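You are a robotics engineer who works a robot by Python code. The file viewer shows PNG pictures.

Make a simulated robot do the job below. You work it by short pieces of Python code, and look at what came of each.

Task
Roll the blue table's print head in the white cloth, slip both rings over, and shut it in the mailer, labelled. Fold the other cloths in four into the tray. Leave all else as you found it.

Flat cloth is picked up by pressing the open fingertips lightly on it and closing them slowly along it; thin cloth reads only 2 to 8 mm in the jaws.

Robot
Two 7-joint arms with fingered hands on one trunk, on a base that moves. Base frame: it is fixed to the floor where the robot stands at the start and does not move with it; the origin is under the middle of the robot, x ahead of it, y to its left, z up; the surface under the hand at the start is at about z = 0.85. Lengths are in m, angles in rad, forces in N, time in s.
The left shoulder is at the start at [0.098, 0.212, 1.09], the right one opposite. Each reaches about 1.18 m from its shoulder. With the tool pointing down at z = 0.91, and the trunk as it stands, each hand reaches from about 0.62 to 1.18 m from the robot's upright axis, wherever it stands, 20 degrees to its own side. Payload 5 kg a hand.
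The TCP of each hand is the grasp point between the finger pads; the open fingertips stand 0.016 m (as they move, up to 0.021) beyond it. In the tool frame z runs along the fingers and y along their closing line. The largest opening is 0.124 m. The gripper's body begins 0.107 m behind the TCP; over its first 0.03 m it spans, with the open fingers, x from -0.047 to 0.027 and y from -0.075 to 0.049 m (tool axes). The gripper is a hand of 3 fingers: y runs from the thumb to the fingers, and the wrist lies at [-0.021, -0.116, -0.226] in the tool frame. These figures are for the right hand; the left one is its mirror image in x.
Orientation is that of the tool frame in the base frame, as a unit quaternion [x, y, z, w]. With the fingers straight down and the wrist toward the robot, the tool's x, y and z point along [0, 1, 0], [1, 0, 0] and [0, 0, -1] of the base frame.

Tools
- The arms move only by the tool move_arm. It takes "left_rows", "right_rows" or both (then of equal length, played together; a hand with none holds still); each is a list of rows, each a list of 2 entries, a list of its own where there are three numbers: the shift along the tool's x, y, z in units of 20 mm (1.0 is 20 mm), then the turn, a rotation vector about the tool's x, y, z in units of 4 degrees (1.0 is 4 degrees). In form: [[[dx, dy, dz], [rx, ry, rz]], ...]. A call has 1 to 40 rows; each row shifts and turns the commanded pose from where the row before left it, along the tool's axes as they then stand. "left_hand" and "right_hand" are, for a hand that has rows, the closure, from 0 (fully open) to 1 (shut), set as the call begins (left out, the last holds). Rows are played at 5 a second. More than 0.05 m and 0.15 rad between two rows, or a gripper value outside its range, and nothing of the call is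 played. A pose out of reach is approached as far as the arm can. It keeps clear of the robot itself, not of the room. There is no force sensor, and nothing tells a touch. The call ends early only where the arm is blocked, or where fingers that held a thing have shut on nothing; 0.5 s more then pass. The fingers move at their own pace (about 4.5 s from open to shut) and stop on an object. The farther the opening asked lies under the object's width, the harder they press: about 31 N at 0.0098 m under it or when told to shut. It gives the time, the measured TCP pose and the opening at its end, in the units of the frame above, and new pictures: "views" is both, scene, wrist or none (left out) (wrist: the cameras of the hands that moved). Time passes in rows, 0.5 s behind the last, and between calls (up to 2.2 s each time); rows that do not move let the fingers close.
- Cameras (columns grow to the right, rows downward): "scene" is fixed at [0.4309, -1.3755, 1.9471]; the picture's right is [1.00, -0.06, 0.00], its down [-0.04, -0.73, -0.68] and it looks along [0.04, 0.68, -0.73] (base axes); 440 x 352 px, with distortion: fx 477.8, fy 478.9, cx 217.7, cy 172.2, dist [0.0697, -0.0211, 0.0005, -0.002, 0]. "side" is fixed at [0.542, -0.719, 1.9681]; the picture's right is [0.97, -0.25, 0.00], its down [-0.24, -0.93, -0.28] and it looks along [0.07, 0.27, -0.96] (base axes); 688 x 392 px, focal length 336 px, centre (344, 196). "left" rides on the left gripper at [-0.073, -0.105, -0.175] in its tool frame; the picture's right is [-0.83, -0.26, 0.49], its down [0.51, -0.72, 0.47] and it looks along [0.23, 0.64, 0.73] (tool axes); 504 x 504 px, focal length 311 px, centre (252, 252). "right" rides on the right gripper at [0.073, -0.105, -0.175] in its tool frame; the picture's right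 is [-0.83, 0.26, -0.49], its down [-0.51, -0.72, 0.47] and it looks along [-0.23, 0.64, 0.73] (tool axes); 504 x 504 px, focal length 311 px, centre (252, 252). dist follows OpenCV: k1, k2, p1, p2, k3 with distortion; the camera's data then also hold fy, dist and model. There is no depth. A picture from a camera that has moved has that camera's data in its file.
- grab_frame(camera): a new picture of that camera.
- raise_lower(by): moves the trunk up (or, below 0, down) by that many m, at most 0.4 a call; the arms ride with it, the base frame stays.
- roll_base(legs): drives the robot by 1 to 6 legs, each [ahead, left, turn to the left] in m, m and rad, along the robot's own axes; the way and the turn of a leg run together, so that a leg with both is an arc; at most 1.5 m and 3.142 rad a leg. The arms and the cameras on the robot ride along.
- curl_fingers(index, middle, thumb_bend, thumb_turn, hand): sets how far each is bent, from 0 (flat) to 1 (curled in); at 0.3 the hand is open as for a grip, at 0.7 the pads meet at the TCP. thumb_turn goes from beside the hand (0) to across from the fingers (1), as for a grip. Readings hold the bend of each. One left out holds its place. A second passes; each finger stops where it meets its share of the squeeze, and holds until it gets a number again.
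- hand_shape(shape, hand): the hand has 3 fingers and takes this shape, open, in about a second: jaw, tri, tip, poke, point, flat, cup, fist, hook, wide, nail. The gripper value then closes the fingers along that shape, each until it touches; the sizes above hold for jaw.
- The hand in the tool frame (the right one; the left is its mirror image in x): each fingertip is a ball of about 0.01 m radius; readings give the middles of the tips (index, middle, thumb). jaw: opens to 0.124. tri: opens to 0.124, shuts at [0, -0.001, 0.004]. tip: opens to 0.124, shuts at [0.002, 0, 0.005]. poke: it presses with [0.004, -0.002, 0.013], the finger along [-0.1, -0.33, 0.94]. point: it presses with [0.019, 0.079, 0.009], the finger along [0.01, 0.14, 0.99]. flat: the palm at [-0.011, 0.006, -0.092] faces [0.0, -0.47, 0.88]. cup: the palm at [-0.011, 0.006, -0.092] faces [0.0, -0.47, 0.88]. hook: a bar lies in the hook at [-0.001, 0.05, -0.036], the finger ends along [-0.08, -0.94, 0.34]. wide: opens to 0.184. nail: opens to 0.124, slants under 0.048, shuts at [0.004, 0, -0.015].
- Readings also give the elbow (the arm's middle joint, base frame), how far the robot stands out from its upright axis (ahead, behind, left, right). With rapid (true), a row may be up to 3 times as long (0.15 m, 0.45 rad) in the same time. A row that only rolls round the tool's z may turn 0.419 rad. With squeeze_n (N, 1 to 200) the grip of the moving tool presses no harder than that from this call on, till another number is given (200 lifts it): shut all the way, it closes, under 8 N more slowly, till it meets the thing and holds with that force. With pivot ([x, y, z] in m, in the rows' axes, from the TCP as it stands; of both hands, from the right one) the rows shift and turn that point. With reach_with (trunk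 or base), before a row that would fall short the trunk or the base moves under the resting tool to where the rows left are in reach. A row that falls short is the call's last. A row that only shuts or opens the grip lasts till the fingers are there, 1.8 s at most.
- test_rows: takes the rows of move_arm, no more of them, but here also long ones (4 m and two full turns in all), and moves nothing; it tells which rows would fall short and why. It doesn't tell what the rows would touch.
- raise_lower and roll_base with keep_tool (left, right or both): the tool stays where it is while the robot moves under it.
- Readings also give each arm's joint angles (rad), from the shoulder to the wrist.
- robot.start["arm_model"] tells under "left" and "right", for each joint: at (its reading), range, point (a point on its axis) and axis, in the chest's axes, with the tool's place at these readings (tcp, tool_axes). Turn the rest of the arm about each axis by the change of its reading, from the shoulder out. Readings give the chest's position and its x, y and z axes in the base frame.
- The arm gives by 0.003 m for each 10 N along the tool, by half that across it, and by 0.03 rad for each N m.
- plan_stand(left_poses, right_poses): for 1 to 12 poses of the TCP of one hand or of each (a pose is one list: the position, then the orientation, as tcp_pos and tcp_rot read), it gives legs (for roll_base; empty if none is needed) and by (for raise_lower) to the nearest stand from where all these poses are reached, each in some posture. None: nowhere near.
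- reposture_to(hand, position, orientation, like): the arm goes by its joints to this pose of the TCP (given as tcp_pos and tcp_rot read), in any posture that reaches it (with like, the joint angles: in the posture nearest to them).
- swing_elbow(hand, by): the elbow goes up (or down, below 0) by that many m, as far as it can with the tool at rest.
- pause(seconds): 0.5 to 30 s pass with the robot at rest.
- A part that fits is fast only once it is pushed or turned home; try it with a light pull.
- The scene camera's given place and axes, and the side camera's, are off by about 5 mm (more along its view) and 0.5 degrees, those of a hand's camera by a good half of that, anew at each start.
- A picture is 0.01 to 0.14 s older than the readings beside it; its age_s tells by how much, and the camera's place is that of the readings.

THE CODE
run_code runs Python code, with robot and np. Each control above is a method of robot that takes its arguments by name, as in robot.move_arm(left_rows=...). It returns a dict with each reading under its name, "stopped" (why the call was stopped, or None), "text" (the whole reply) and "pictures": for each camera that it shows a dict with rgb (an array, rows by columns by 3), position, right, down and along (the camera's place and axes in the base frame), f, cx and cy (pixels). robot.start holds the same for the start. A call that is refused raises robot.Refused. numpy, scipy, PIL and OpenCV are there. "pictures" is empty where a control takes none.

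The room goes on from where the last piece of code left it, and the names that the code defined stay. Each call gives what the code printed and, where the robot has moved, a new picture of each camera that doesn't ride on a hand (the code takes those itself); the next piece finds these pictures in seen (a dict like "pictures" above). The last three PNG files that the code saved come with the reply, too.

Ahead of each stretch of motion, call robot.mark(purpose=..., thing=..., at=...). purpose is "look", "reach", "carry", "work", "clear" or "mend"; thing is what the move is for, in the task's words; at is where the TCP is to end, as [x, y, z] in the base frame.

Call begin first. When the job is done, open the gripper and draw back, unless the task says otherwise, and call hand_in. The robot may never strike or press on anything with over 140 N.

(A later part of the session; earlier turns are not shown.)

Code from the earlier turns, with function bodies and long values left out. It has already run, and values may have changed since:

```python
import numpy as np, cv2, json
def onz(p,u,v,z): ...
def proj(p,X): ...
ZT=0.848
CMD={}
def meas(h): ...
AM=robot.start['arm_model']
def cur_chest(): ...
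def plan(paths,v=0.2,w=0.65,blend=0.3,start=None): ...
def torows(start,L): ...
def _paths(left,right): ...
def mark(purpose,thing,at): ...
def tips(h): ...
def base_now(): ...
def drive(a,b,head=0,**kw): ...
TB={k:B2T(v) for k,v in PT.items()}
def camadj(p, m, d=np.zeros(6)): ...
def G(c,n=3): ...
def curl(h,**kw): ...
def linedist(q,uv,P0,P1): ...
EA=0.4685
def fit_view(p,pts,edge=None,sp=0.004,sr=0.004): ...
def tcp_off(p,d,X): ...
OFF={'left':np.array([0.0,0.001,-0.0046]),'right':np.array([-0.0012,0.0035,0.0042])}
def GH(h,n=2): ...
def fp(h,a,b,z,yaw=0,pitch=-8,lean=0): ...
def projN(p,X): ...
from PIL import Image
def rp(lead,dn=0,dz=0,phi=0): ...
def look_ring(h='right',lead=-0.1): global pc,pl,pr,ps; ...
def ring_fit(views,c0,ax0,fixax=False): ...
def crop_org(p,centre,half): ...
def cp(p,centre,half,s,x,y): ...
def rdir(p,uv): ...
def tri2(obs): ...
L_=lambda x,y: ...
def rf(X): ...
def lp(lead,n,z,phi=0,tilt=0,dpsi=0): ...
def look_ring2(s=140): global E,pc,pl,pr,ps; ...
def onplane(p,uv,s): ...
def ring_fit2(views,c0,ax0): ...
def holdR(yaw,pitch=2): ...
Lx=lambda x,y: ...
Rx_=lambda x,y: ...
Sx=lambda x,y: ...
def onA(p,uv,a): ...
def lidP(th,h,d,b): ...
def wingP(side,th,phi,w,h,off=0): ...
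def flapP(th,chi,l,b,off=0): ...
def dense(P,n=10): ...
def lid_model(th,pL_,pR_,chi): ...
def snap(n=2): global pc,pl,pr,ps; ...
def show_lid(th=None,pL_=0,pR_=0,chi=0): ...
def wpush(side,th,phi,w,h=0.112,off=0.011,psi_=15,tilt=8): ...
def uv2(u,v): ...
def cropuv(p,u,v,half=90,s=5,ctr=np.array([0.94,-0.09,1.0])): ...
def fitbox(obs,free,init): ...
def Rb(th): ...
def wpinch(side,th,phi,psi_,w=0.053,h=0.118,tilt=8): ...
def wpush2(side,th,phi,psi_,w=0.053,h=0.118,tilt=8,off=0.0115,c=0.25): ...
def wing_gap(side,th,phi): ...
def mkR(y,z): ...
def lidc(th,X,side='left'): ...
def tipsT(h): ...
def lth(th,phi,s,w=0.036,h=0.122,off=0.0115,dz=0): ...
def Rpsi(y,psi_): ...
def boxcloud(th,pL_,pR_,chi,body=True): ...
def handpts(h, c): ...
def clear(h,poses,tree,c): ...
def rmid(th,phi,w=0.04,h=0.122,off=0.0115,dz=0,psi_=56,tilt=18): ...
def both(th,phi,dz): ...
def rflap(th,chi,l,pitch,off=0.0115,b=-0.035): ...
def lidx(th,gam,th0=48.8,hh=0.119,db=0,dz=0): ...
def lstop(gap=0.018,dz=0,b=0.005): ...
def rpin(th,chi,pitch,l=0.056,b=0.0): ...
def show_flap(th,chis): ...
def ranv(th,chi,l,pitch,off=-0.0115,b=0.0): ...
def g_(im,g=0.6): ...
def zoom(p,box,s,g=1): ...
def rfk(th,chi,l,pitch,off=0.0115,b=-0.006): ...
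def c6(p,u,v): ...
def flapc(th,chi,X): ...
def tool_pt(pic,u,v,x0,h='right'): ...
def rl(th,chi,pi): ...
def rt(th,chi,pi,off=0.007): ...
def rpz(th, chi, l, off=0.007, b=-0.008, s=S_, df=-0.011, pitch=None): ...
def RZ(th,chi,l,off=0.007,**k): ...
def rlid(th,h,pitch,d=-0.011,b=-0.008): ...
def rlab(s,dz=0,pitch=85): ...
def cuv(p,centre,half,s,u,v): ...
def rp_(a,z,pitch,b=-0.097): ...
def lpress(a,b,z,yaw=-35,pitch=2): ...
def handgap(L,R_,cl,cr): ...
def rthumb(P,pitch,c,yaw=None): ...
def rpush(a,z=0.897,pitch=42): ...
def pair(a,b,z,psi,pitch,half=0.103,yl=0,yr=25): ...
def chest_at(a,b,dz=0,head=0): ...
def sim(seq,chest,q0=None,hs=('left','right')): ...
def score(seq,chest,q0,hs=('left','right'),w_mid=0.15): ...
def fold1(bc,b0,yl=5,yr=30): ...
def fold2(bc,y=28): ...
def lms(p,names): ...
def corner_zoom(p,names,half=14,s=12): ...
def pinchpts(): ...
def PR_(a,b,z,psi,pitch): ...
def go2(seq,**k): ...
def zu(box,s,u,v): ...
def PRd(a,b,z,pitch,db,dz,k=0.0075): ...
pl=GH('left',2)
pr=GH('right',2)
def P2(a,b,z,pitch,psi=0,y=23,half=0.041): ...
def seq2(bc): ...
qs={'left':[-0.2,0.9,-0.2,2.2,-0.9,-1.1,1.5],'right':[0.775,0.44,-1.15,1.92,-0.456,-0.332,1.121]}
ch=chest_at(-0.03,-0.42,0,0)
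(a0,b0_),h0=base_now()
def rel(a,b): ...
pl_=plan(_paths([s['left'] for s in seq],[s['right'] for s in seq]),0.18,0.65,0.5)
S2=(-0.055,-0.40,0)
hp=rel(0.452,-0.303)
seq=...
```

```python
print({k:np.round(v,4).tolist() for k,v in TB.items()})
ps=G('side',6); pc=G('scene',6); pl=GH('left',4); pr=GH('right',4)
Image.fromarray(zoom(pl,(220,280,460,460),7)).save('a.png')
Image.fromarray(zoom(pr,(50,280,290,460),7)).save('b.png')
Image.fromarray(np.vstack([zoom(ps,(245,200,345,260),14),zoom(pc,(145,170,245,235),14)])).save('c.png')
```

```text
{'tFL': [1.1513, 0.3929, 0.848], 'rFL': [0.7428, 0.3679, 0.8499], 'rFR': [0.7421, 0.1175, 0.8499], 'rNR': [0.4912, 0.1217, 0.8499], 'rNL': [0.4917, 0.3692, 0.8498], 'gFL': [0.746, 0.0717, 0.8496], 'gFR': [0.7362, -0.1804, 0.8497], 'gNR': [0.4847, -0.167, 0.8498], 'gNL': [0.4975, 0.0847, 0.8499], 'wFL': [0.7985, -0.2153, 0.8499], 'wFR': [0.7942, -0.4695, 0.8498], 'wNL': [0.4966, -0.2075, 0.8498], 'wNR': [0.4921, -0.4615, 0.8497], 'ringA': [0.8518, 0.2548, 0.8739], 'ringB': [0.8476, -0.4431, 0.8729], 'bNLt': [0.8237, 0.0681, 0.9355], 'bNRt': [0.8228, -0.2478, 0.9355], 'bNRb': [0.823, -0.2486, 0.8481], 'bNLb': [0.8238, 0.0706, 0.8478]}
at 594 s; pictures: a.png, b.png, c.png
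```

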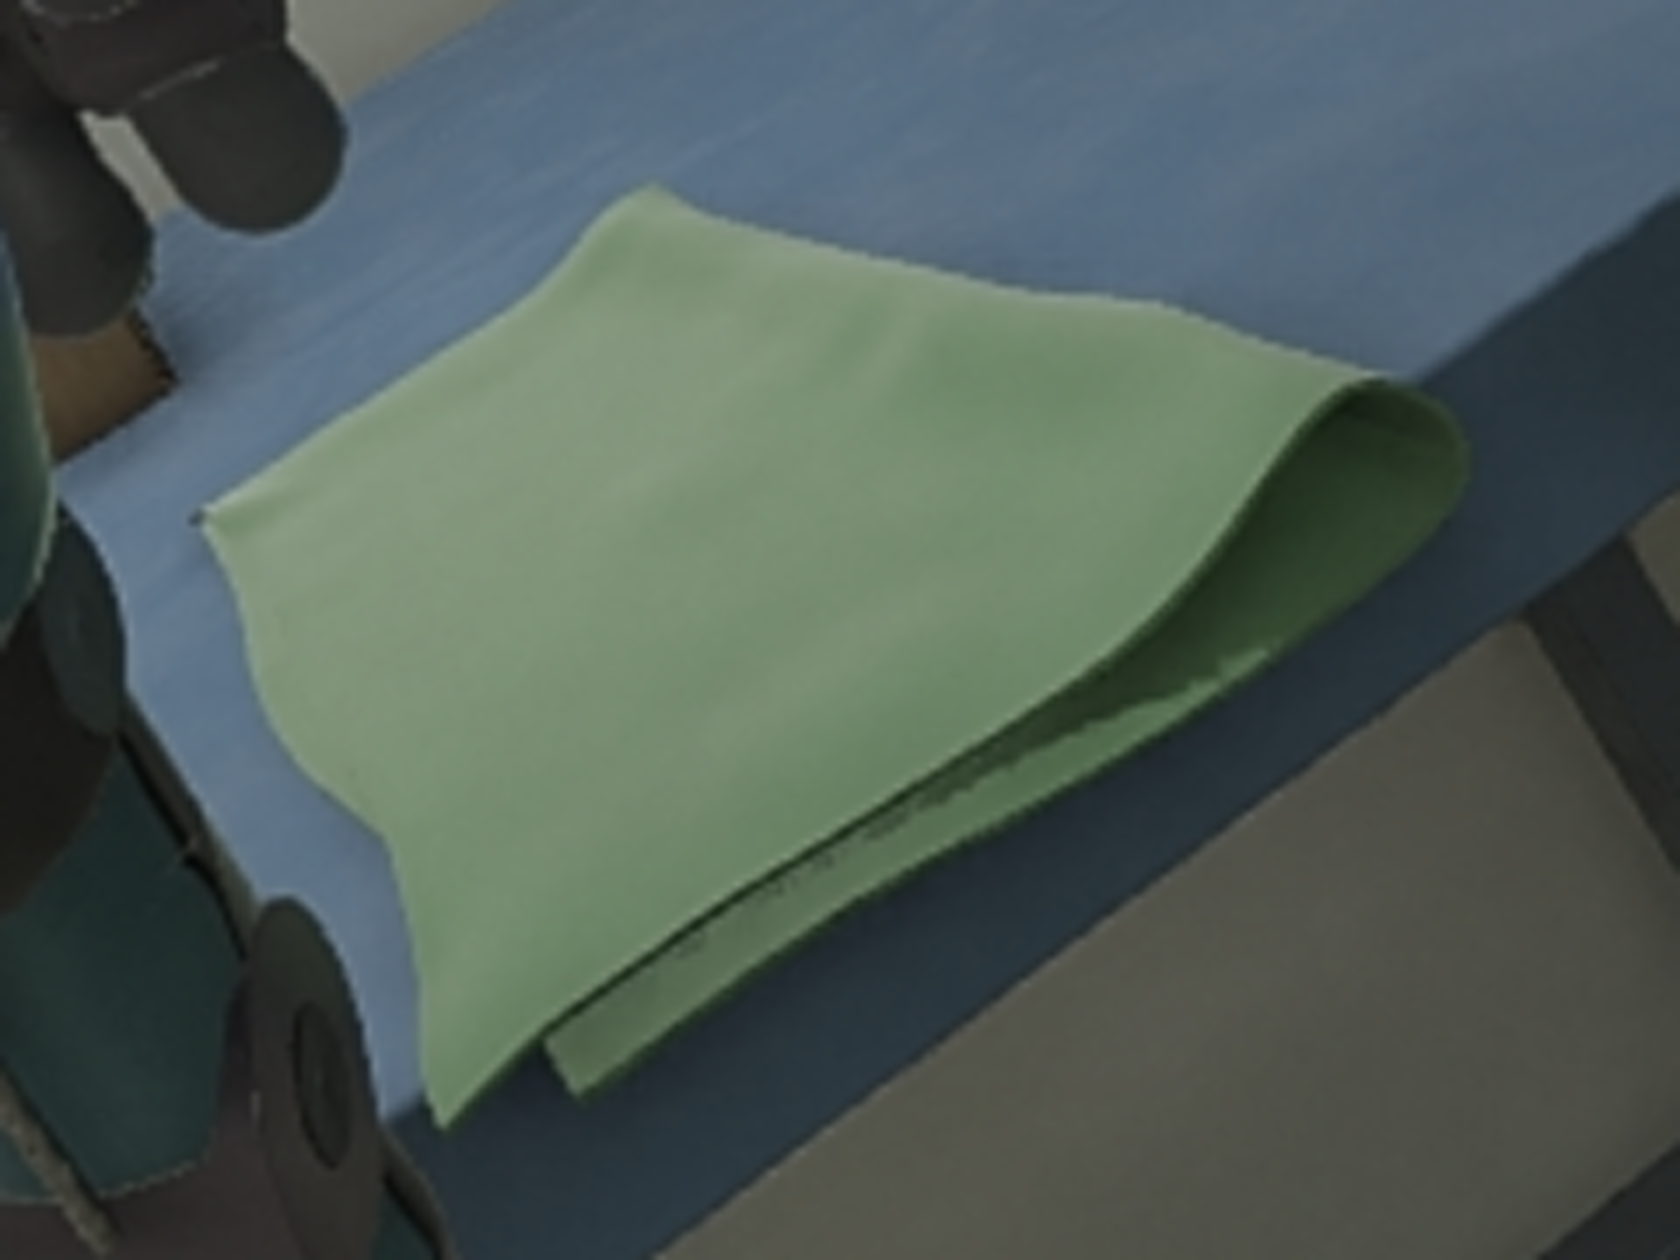

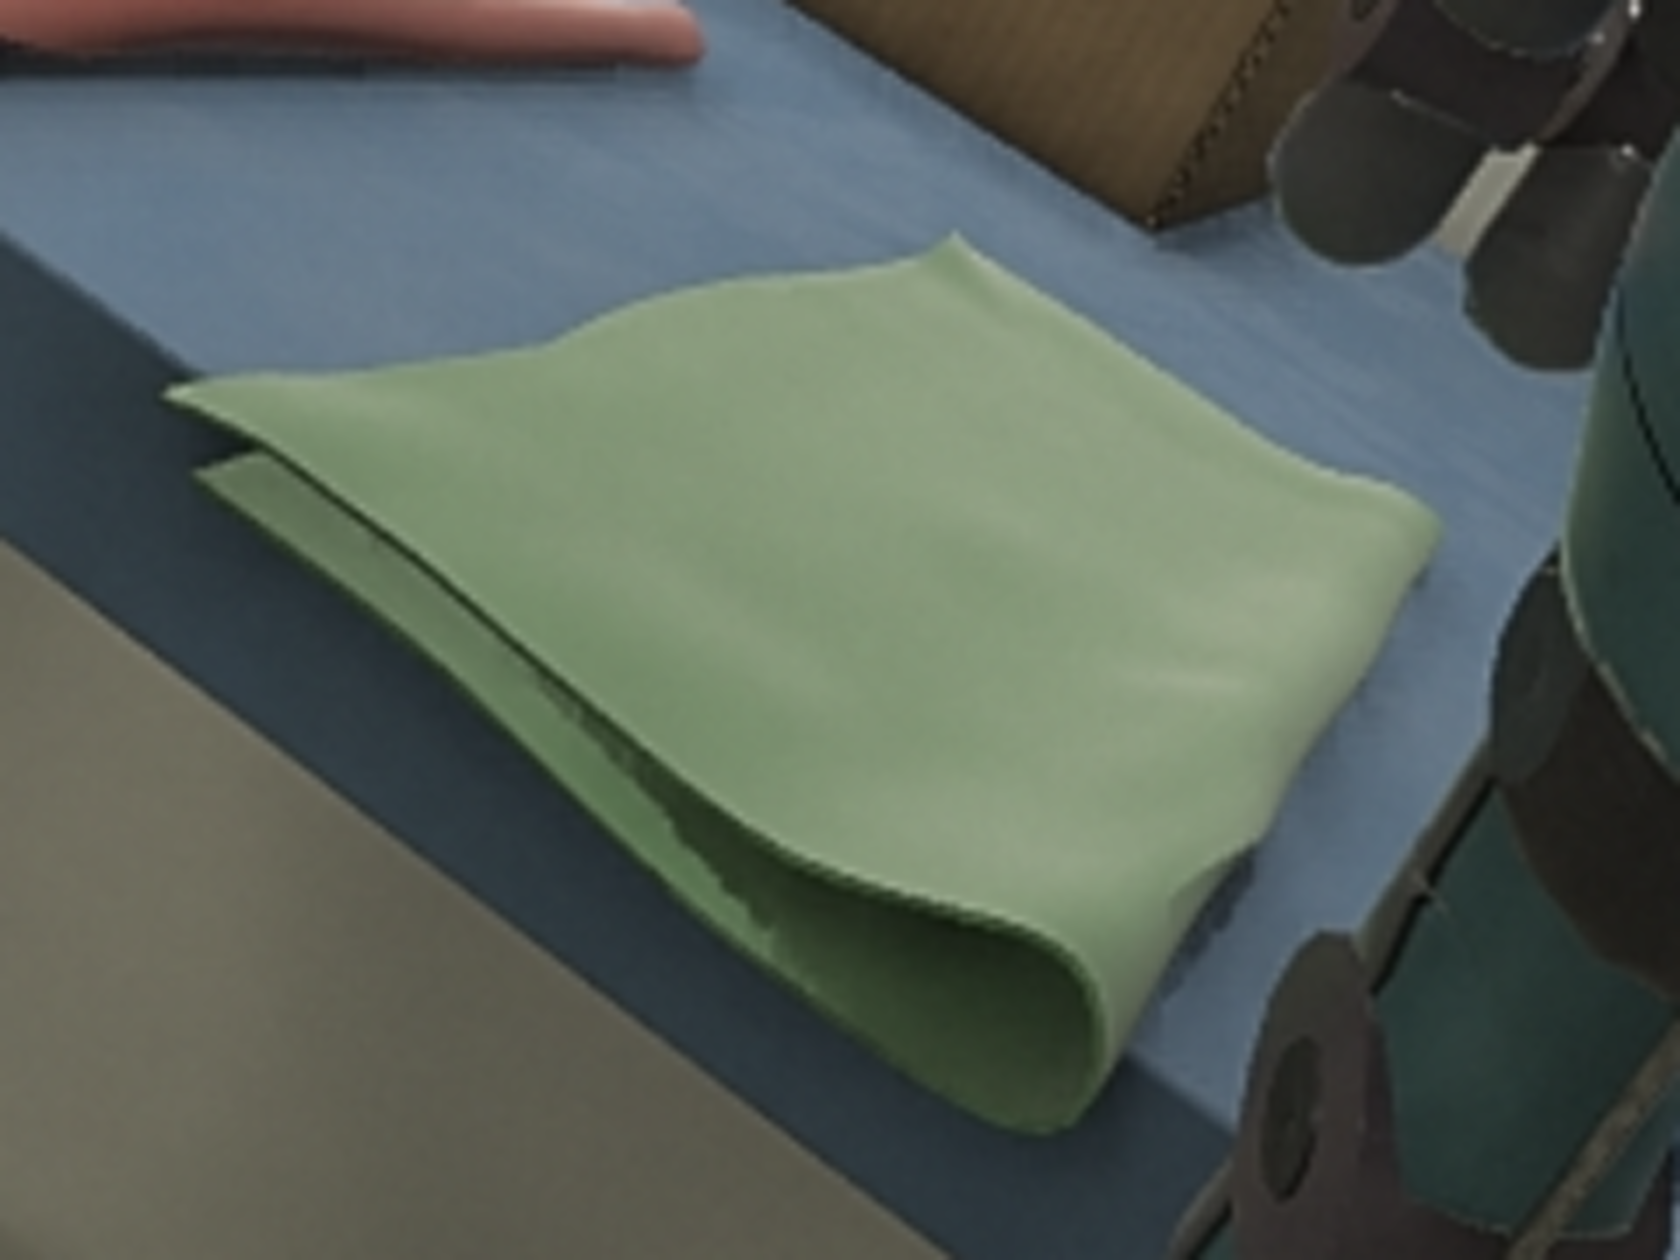

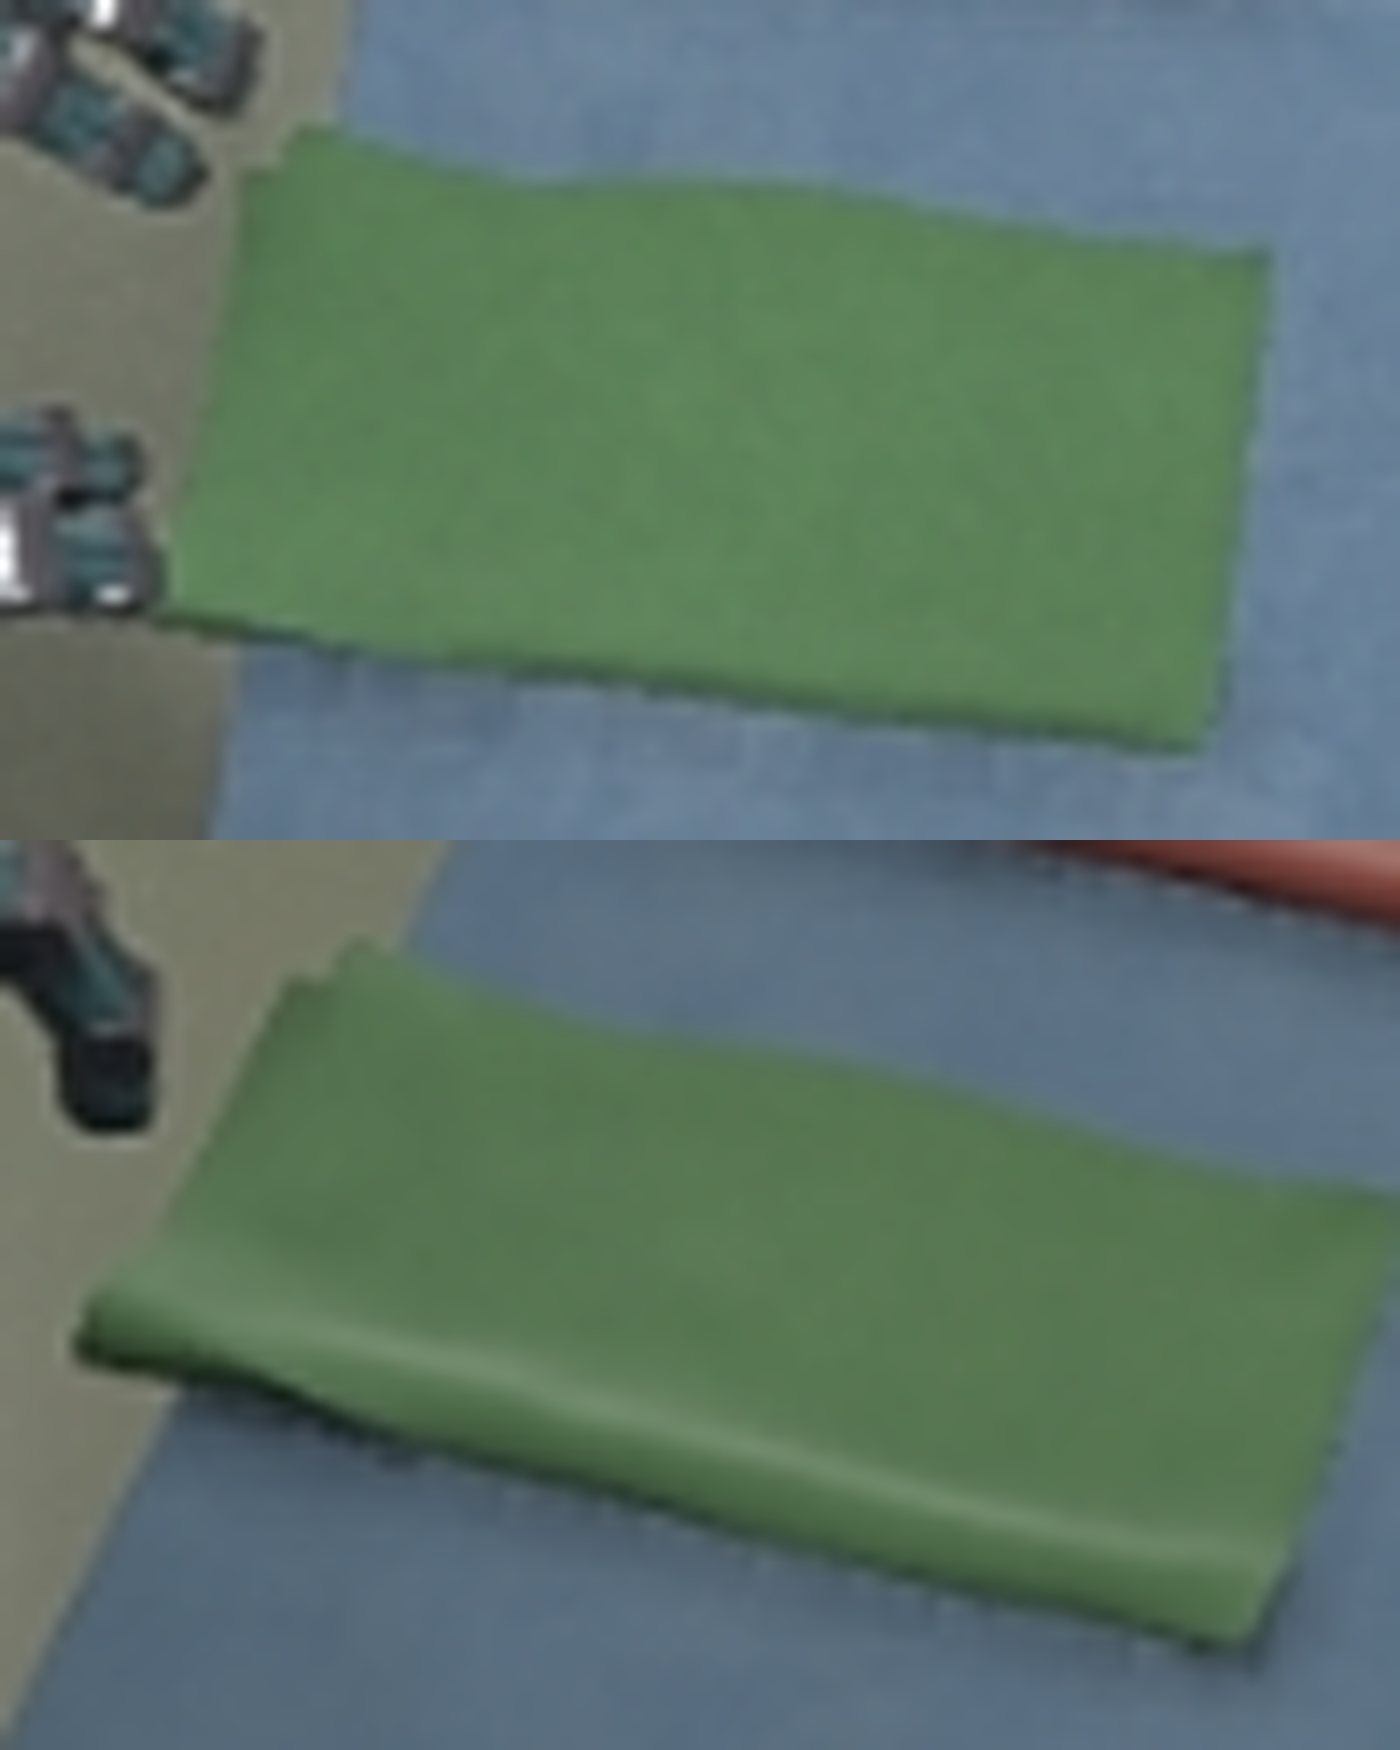

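```python
bs=(245,200,345,260); bc_=(145,170,245,235); bl=(220,280,460,460); br=(50,280,290,460)
T,e=tri2([(ps,zu(bs,14,300,122)),(pc,zu(bc_,14,352,935-840))]); print('top corner',T,e); TB['qT']=T
B,e=tri2([(ps,zu(bs,14,245,172)),(pc,zu(bc_,14,292,978-840))]); print('bot corner',B,e); TB['qB']=B
F=onz(ps,*zu(bs,14,1275,250),0.853); print('far',F); TB['qF']=F
print('hand tri',tri2([(pl,zu(bl,7,443,1128)),(pr,zu(br,7,163,395))]),tri2([(pl,zu(bl,7,580,1098)),(pr,zu(br,7,195,472))]),tri2([(pl,zu(bl,7,205,515)),(pr,zu(br,7,955,234))]),tri2([(pl,zu(bl,7,178,383)),(pr,zu(br,7,1153,234))]))
Image.fromarray(np.hstack([zoom(ps,(365,205,405,245),16),zoom(pc,(275,180,315,220),16)])).save('c.png')
```

```text
top corner [ 0.45851406 -0.2362677   0.85110213] [1.2, 1.2]
bot corner [ 0.44770119 -0.24920708  0.84774007] [0.2, 0.2]
far [ 0.70149357 -0.24351463  0.853     ]
hand tri (array([ 0.45926761, -0.23323121,  0.84740668]), [0.1, 0.1]) (array([ 0.44937233, -0.24638164,  0.84770412]), [0.3, 0.3]) (array([ 0.68407757, -0.24369314,  0.85405755]), [1.3, 1.3]) (array([ 0.82474709, -0.25533427,  0.84983389]), [3.5, 3.5])
at 594 s; pictures: c.png
```

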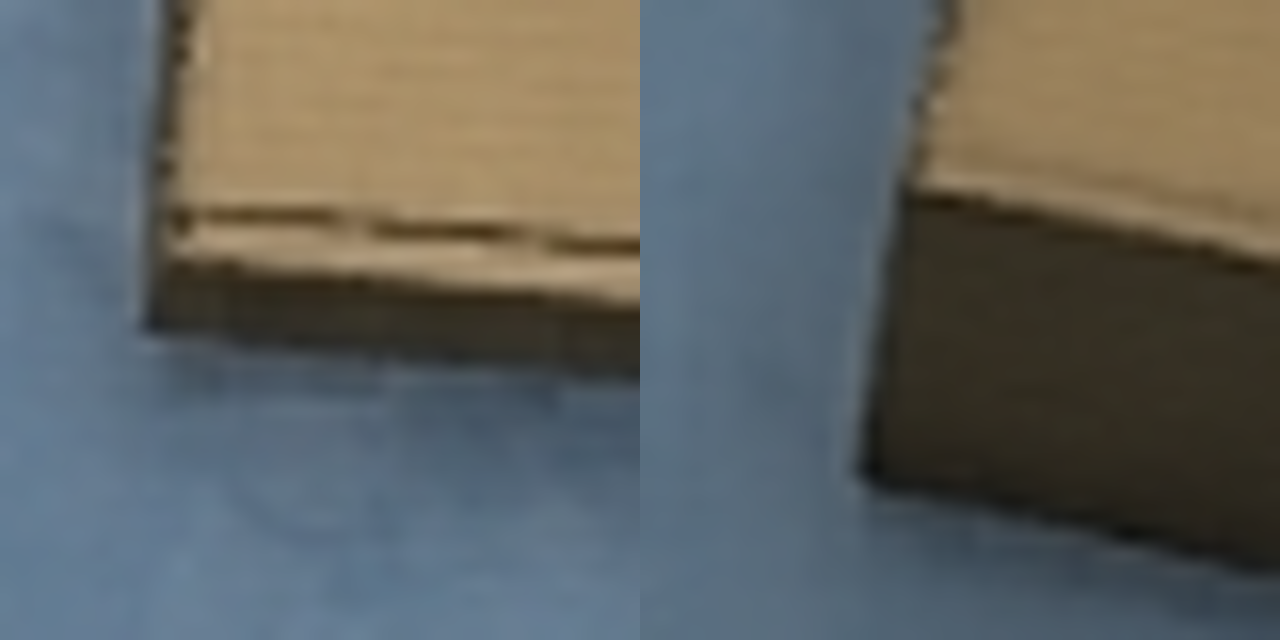

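```python
M,e=tri2([(ps,zu((365,205,405,245),16,140,333)),(pc,zu((275,180,315,220),16,857-640,487))]); print(M,e); M[2]=0.848; TB['qM']=M
print(EA,ZT)
TB['qT']=np.array([0.458,-0.2365,0.8495]); TB['qB']=np.array([0.448,-0.2495,0.848])
obs={'left':(bl,{'qT':(443,1128),'qB':(580,1098),'qF':(205,515),'qM':(178,383)},[(1680,188),(1420,377),(385,1118)]),
     'right':(br,{'qT':(163,395),'qB':(195,472),'qF':(955,234),'qM':(1153,234)},[(0,230),(200,375),(1232,1128),(1130,1055)])}
NEW={}
for h,(b_,pts,edge) in obs.items():
    p=G(h,1); d,c=fit_view(p,{k:np.array(zu(b_,7,*v)) for k,v in pts.items()},np.array([zu(b_,7,*v) for v in edge]),sp=0.006,sr=0.004)
    o=tcp_off(p,d,meas(h)[0]); print(h,np.round(o*1000,1),np.round(d[3:]*1000,1),c,'old',OFF[h]*1000); NEW[h]=o
    q=camadj(p,np.zeros(6),d); print({k:np.round(proj(q,TB[k])-np.array(zu(b_,7,*v)),1) for k,v in pts.items()}, linedist(q,np.array([zu(b_,7,*v) for v in edge]),[EA,-0.5,ZT],[EA,-0.2,ZT]))
    if h=='left': ql=q
    else: qr=q
```

```text
[ 0.83165221 -0.25631333  0.84678605] [0.0, 0.0]
0.4685 0.848
left [-0.8  1.3 -5.9] [-1.1  2.5  3.2] 4.98617793464135 old [-0.94352923  4.21035583 -6.81391038]
{'qT': array([-0.1, -0.8]), 'qB': array([0.8, 1.2]), 'qF': array([-2. , -0.1]), 'qM': array([0.7, 2. ])} [-1.06047952 -1.18222647 -0.35104286]
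right [-3.9  4.3  6.9] [ 0.4 -2.5  1.9] 4.089470897701725 old [1.65953745 9.80122213 3.09375821]
{'qT': array([ 0.6, -0.5]), 'qB': array([-1.4,  1.7]), 'qF': array([ 1. , -0.7]), 'qM': array([-0.8, -0.2])} [-0.4061866  -0.28473117 -0.21179414 -0.3833373 ]
at 594 s; pictures: none, as the robot has not moved
```

```python
OFF['left']=NEW['left'].copy(); OFF['right']=NEW['right'].copy()
def FP2(a,bl,br,z,pitch=50,y=23,dz=0,da=0): return {'left':fp('left',a,bl,z,-y,pitch),'right':fp('right',a+da,br,z+dz,y,pitch)}
BL_,BR_=-0.270,-0.347
seq=[FP2(0.474,BL_,BR_,0.895),FP2(0.476,BL_,BR_,0.8640)]
print([handgap(s['left'],s['right'],1,1) for s in seq])
mark('reach','green cloth',[0.476,-0.309,0.86])
go2(seq,v=0.08,w=0.4,blend=0.4)
go2([FP2(0.476,BL_,BR_,0.8585)],v=0.02)
print(tips('left')+OFF['left']*0,tips('right'))
pl=GH('left',2); pr=GH('right',2)
Image.fromarray(np.hstack([zoom(pl,(160,180,460,420),3),zoom(pr,(44,180,344,420),3)])).save('c.png')
```

```text
[(30, (np.int64(0), np.int64(0))), (30, (np.int64(0), np.int64(0)))]
rows 8 t 595.8
left tcp [ 0.4658 -0.2718  0.8649] z=[ 0.7  -0.3  -0.64] y=[ 0.59 -0.25  0.76] err mm [ 0.4 -1.  -0.2] deg 0.2 w 0.0822 q [-0.115, 0.592, -0.356, 2.101, -0.97, -0.168, 1.367] elb [-0.13  0.07  0.96]
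right tcp [ 0.469  -0.3525  0.8527] z=[ 0.7   0.3  -0.64] y=[0.59 0.25 0.77] err mm [ 0.4 -0.7  0.4] deg 0.1 w 0.082 q [0.469, 0.644, -1.199, 2.019, -1.1, -0.796, 1.616] elb [ 0.08 -0.87  0.97]
rows 3 t 596.7
left tcp [ 0.4647 -0.2711  0.8598] z=[ 0.7  -0.3  -0.64] y=[ 0.59 -0.25  0.76] err mm [-0.8 -0.3  0.2] deg 0.2 w 0.0826 q [-0.124, 0.572, -0.342, 2.089, -0.983, -0.147, 1.367] elb [-0.14  0.06  0.96]
right tcp [ 0.4681 -0.3528  0.8505] z=[ 0.71  0.3  -0.64] y=[0.59 0.25 0.77] err mm [-0.4 -0.9  3.7] deg 0.2 w 0.083 q [0.464, 0.642, -1.197, 2.011, -1.115, -0.792, 1.628] elb [ 0.07 -0.87  0.97]
[[ 0.47054521 -0.28330194  0.86377365]
 [ 0.48130663 -0.26223089  0.86460603]
 [ 0.4162147  -0.23803848  0.79699525]] [[ 0.47593094 -0.33976697  0.85538328]
 [ 0.4848652  -0.36345994  0.8558435 ]
 [ 0.41994157 -0.38588365  0.78798461]]
at 597 s; pictures: scene, side, c.png
```

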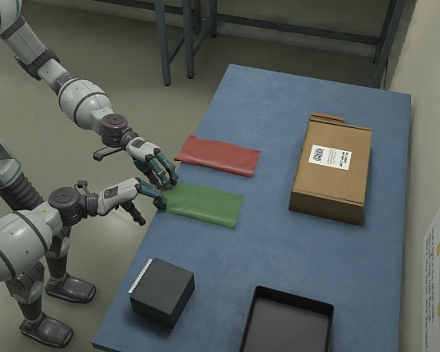

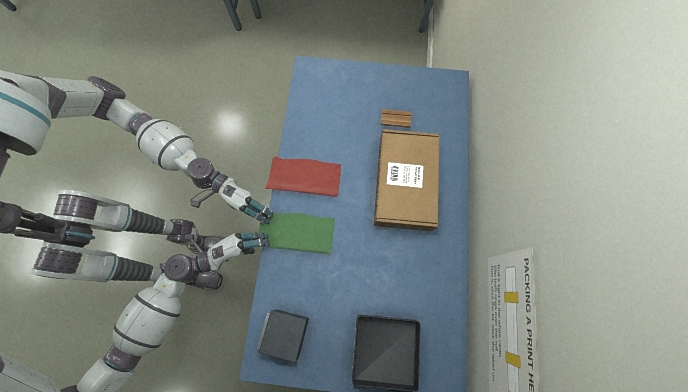

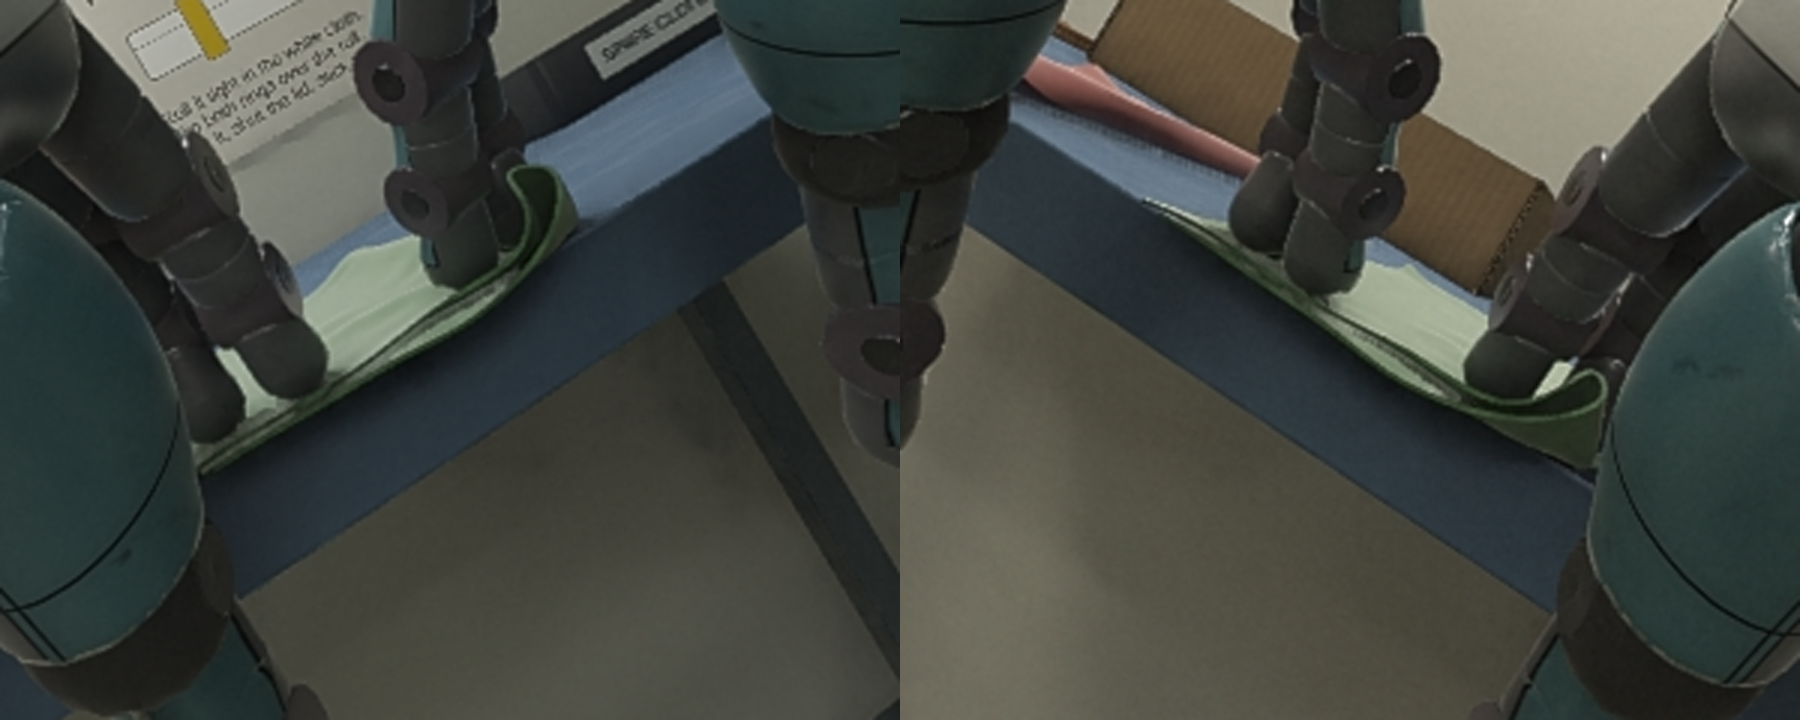

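```python
OFF['left'][2]+=0.0025; OFF['right'][2]-=0.0012
mark('work','green cloth',[0.469,-0.309,0.858])
go2([FP2(0.4755,BL_,BR_,0.8585),FP2(0.469,BL_,BR_,0.8585)],v=0.012,blend=0.2)
print(tips('left'),tips('right'))
pl=GH('left',2); pr=GH('right',2); ps=G('side',3); pc=G('scene',3)
Image.fromarray(np.hstack([zoom(pl,(160,180,460,420),3),zoom(pr,(44,180,344,420),3)])).save('c.png')
Image.fromarray(np.vstack([zoom(ps,(245,200,345,260),12),zoom(pc,(145,170,245,235),12)])).save('a.png')
```

```text
rows 5 t 598.1
left tcp [ 0.4593 -0.2715  0.8586] z=[ 0.71 -0.3  -0.64] y=[ 0.59 -0.25  0.77] err mm [ 0.8 -0.7  1.5] deg 0.1 w 0.0836 q [-0.145, 0.555, -0.326, 2.094, -0.995, -0.129, 1.361] elb [-0.15  0.06  0.96]
right tcp [ 0.4625 -0.3527  0.8501] z=[ 0.71  0.3  -0.64] y=[0.59 0.25 0.77] err mm [ 0.9 -0.9  2.1] deg 0.2 w 0.0838 q [0.454, 0.644, -1.197, 2.019, -1.121, -0.796, 1.623] elb [ 0.07 -0.87  0.97]
[[ 0.46616661 -0.28372269  0.86453584]
 [ 0.47746387 -0.26135963  0.8650105 ]
 [ 0.41101434 -0.23846701  0.79563279]] [[ 0.47001746 -0.33906411  0.85598368]
 [ 0.48003864 -0.36349089  0.85524296]
 [ 0.41436901 -0.3859405   0.78755821]]
at 598 s; pictures: scene, side, c.png, a.png
```

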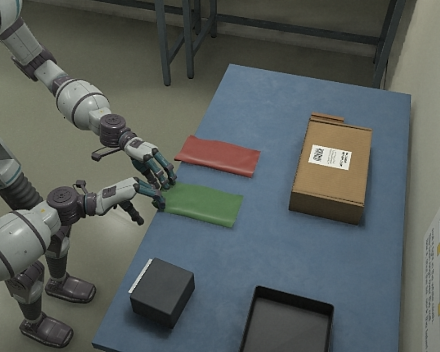

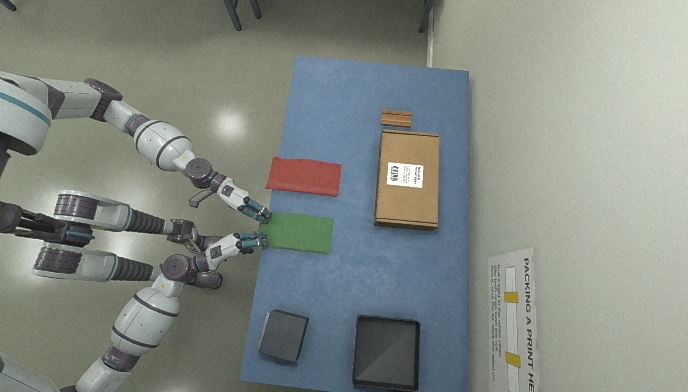

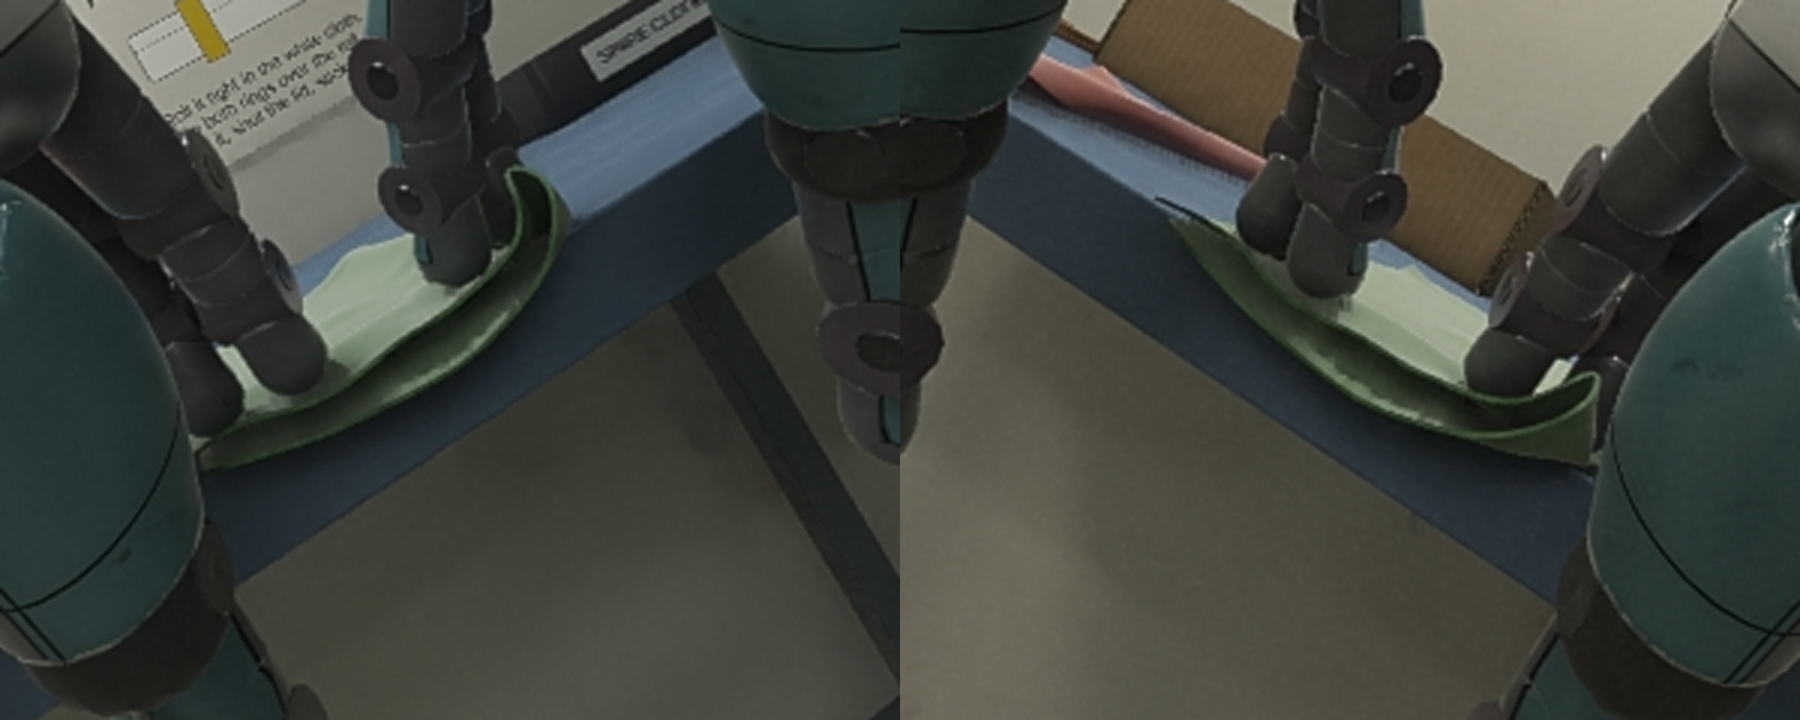

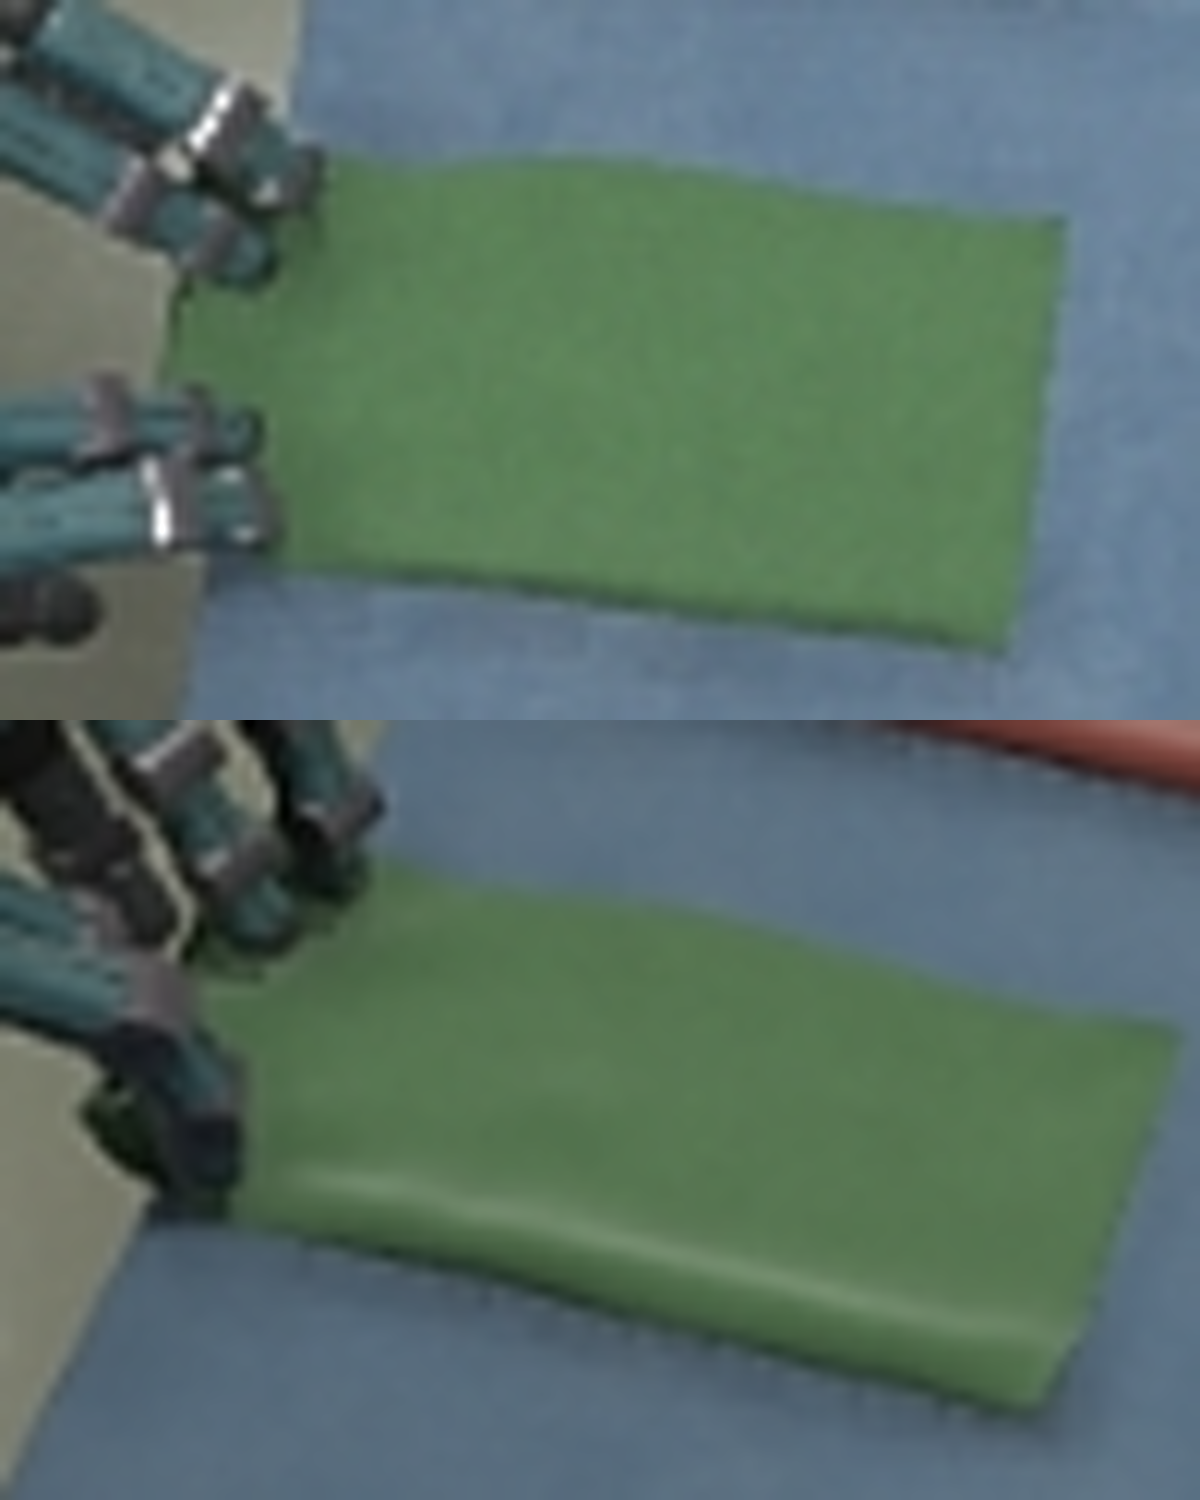

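```python
pl=GH('left',4); pr=GH('right',4)
bl=(215,225,365,350); br=(115,230,290,350)
Image.fromarray(zoom(pl,bl,10,0.7)).save('a.png'); Image.fromarray(zoom(pr,br,10,0.7)).save('b.png')
```

```text
at 598 s; pictures: a.png, b.png
```

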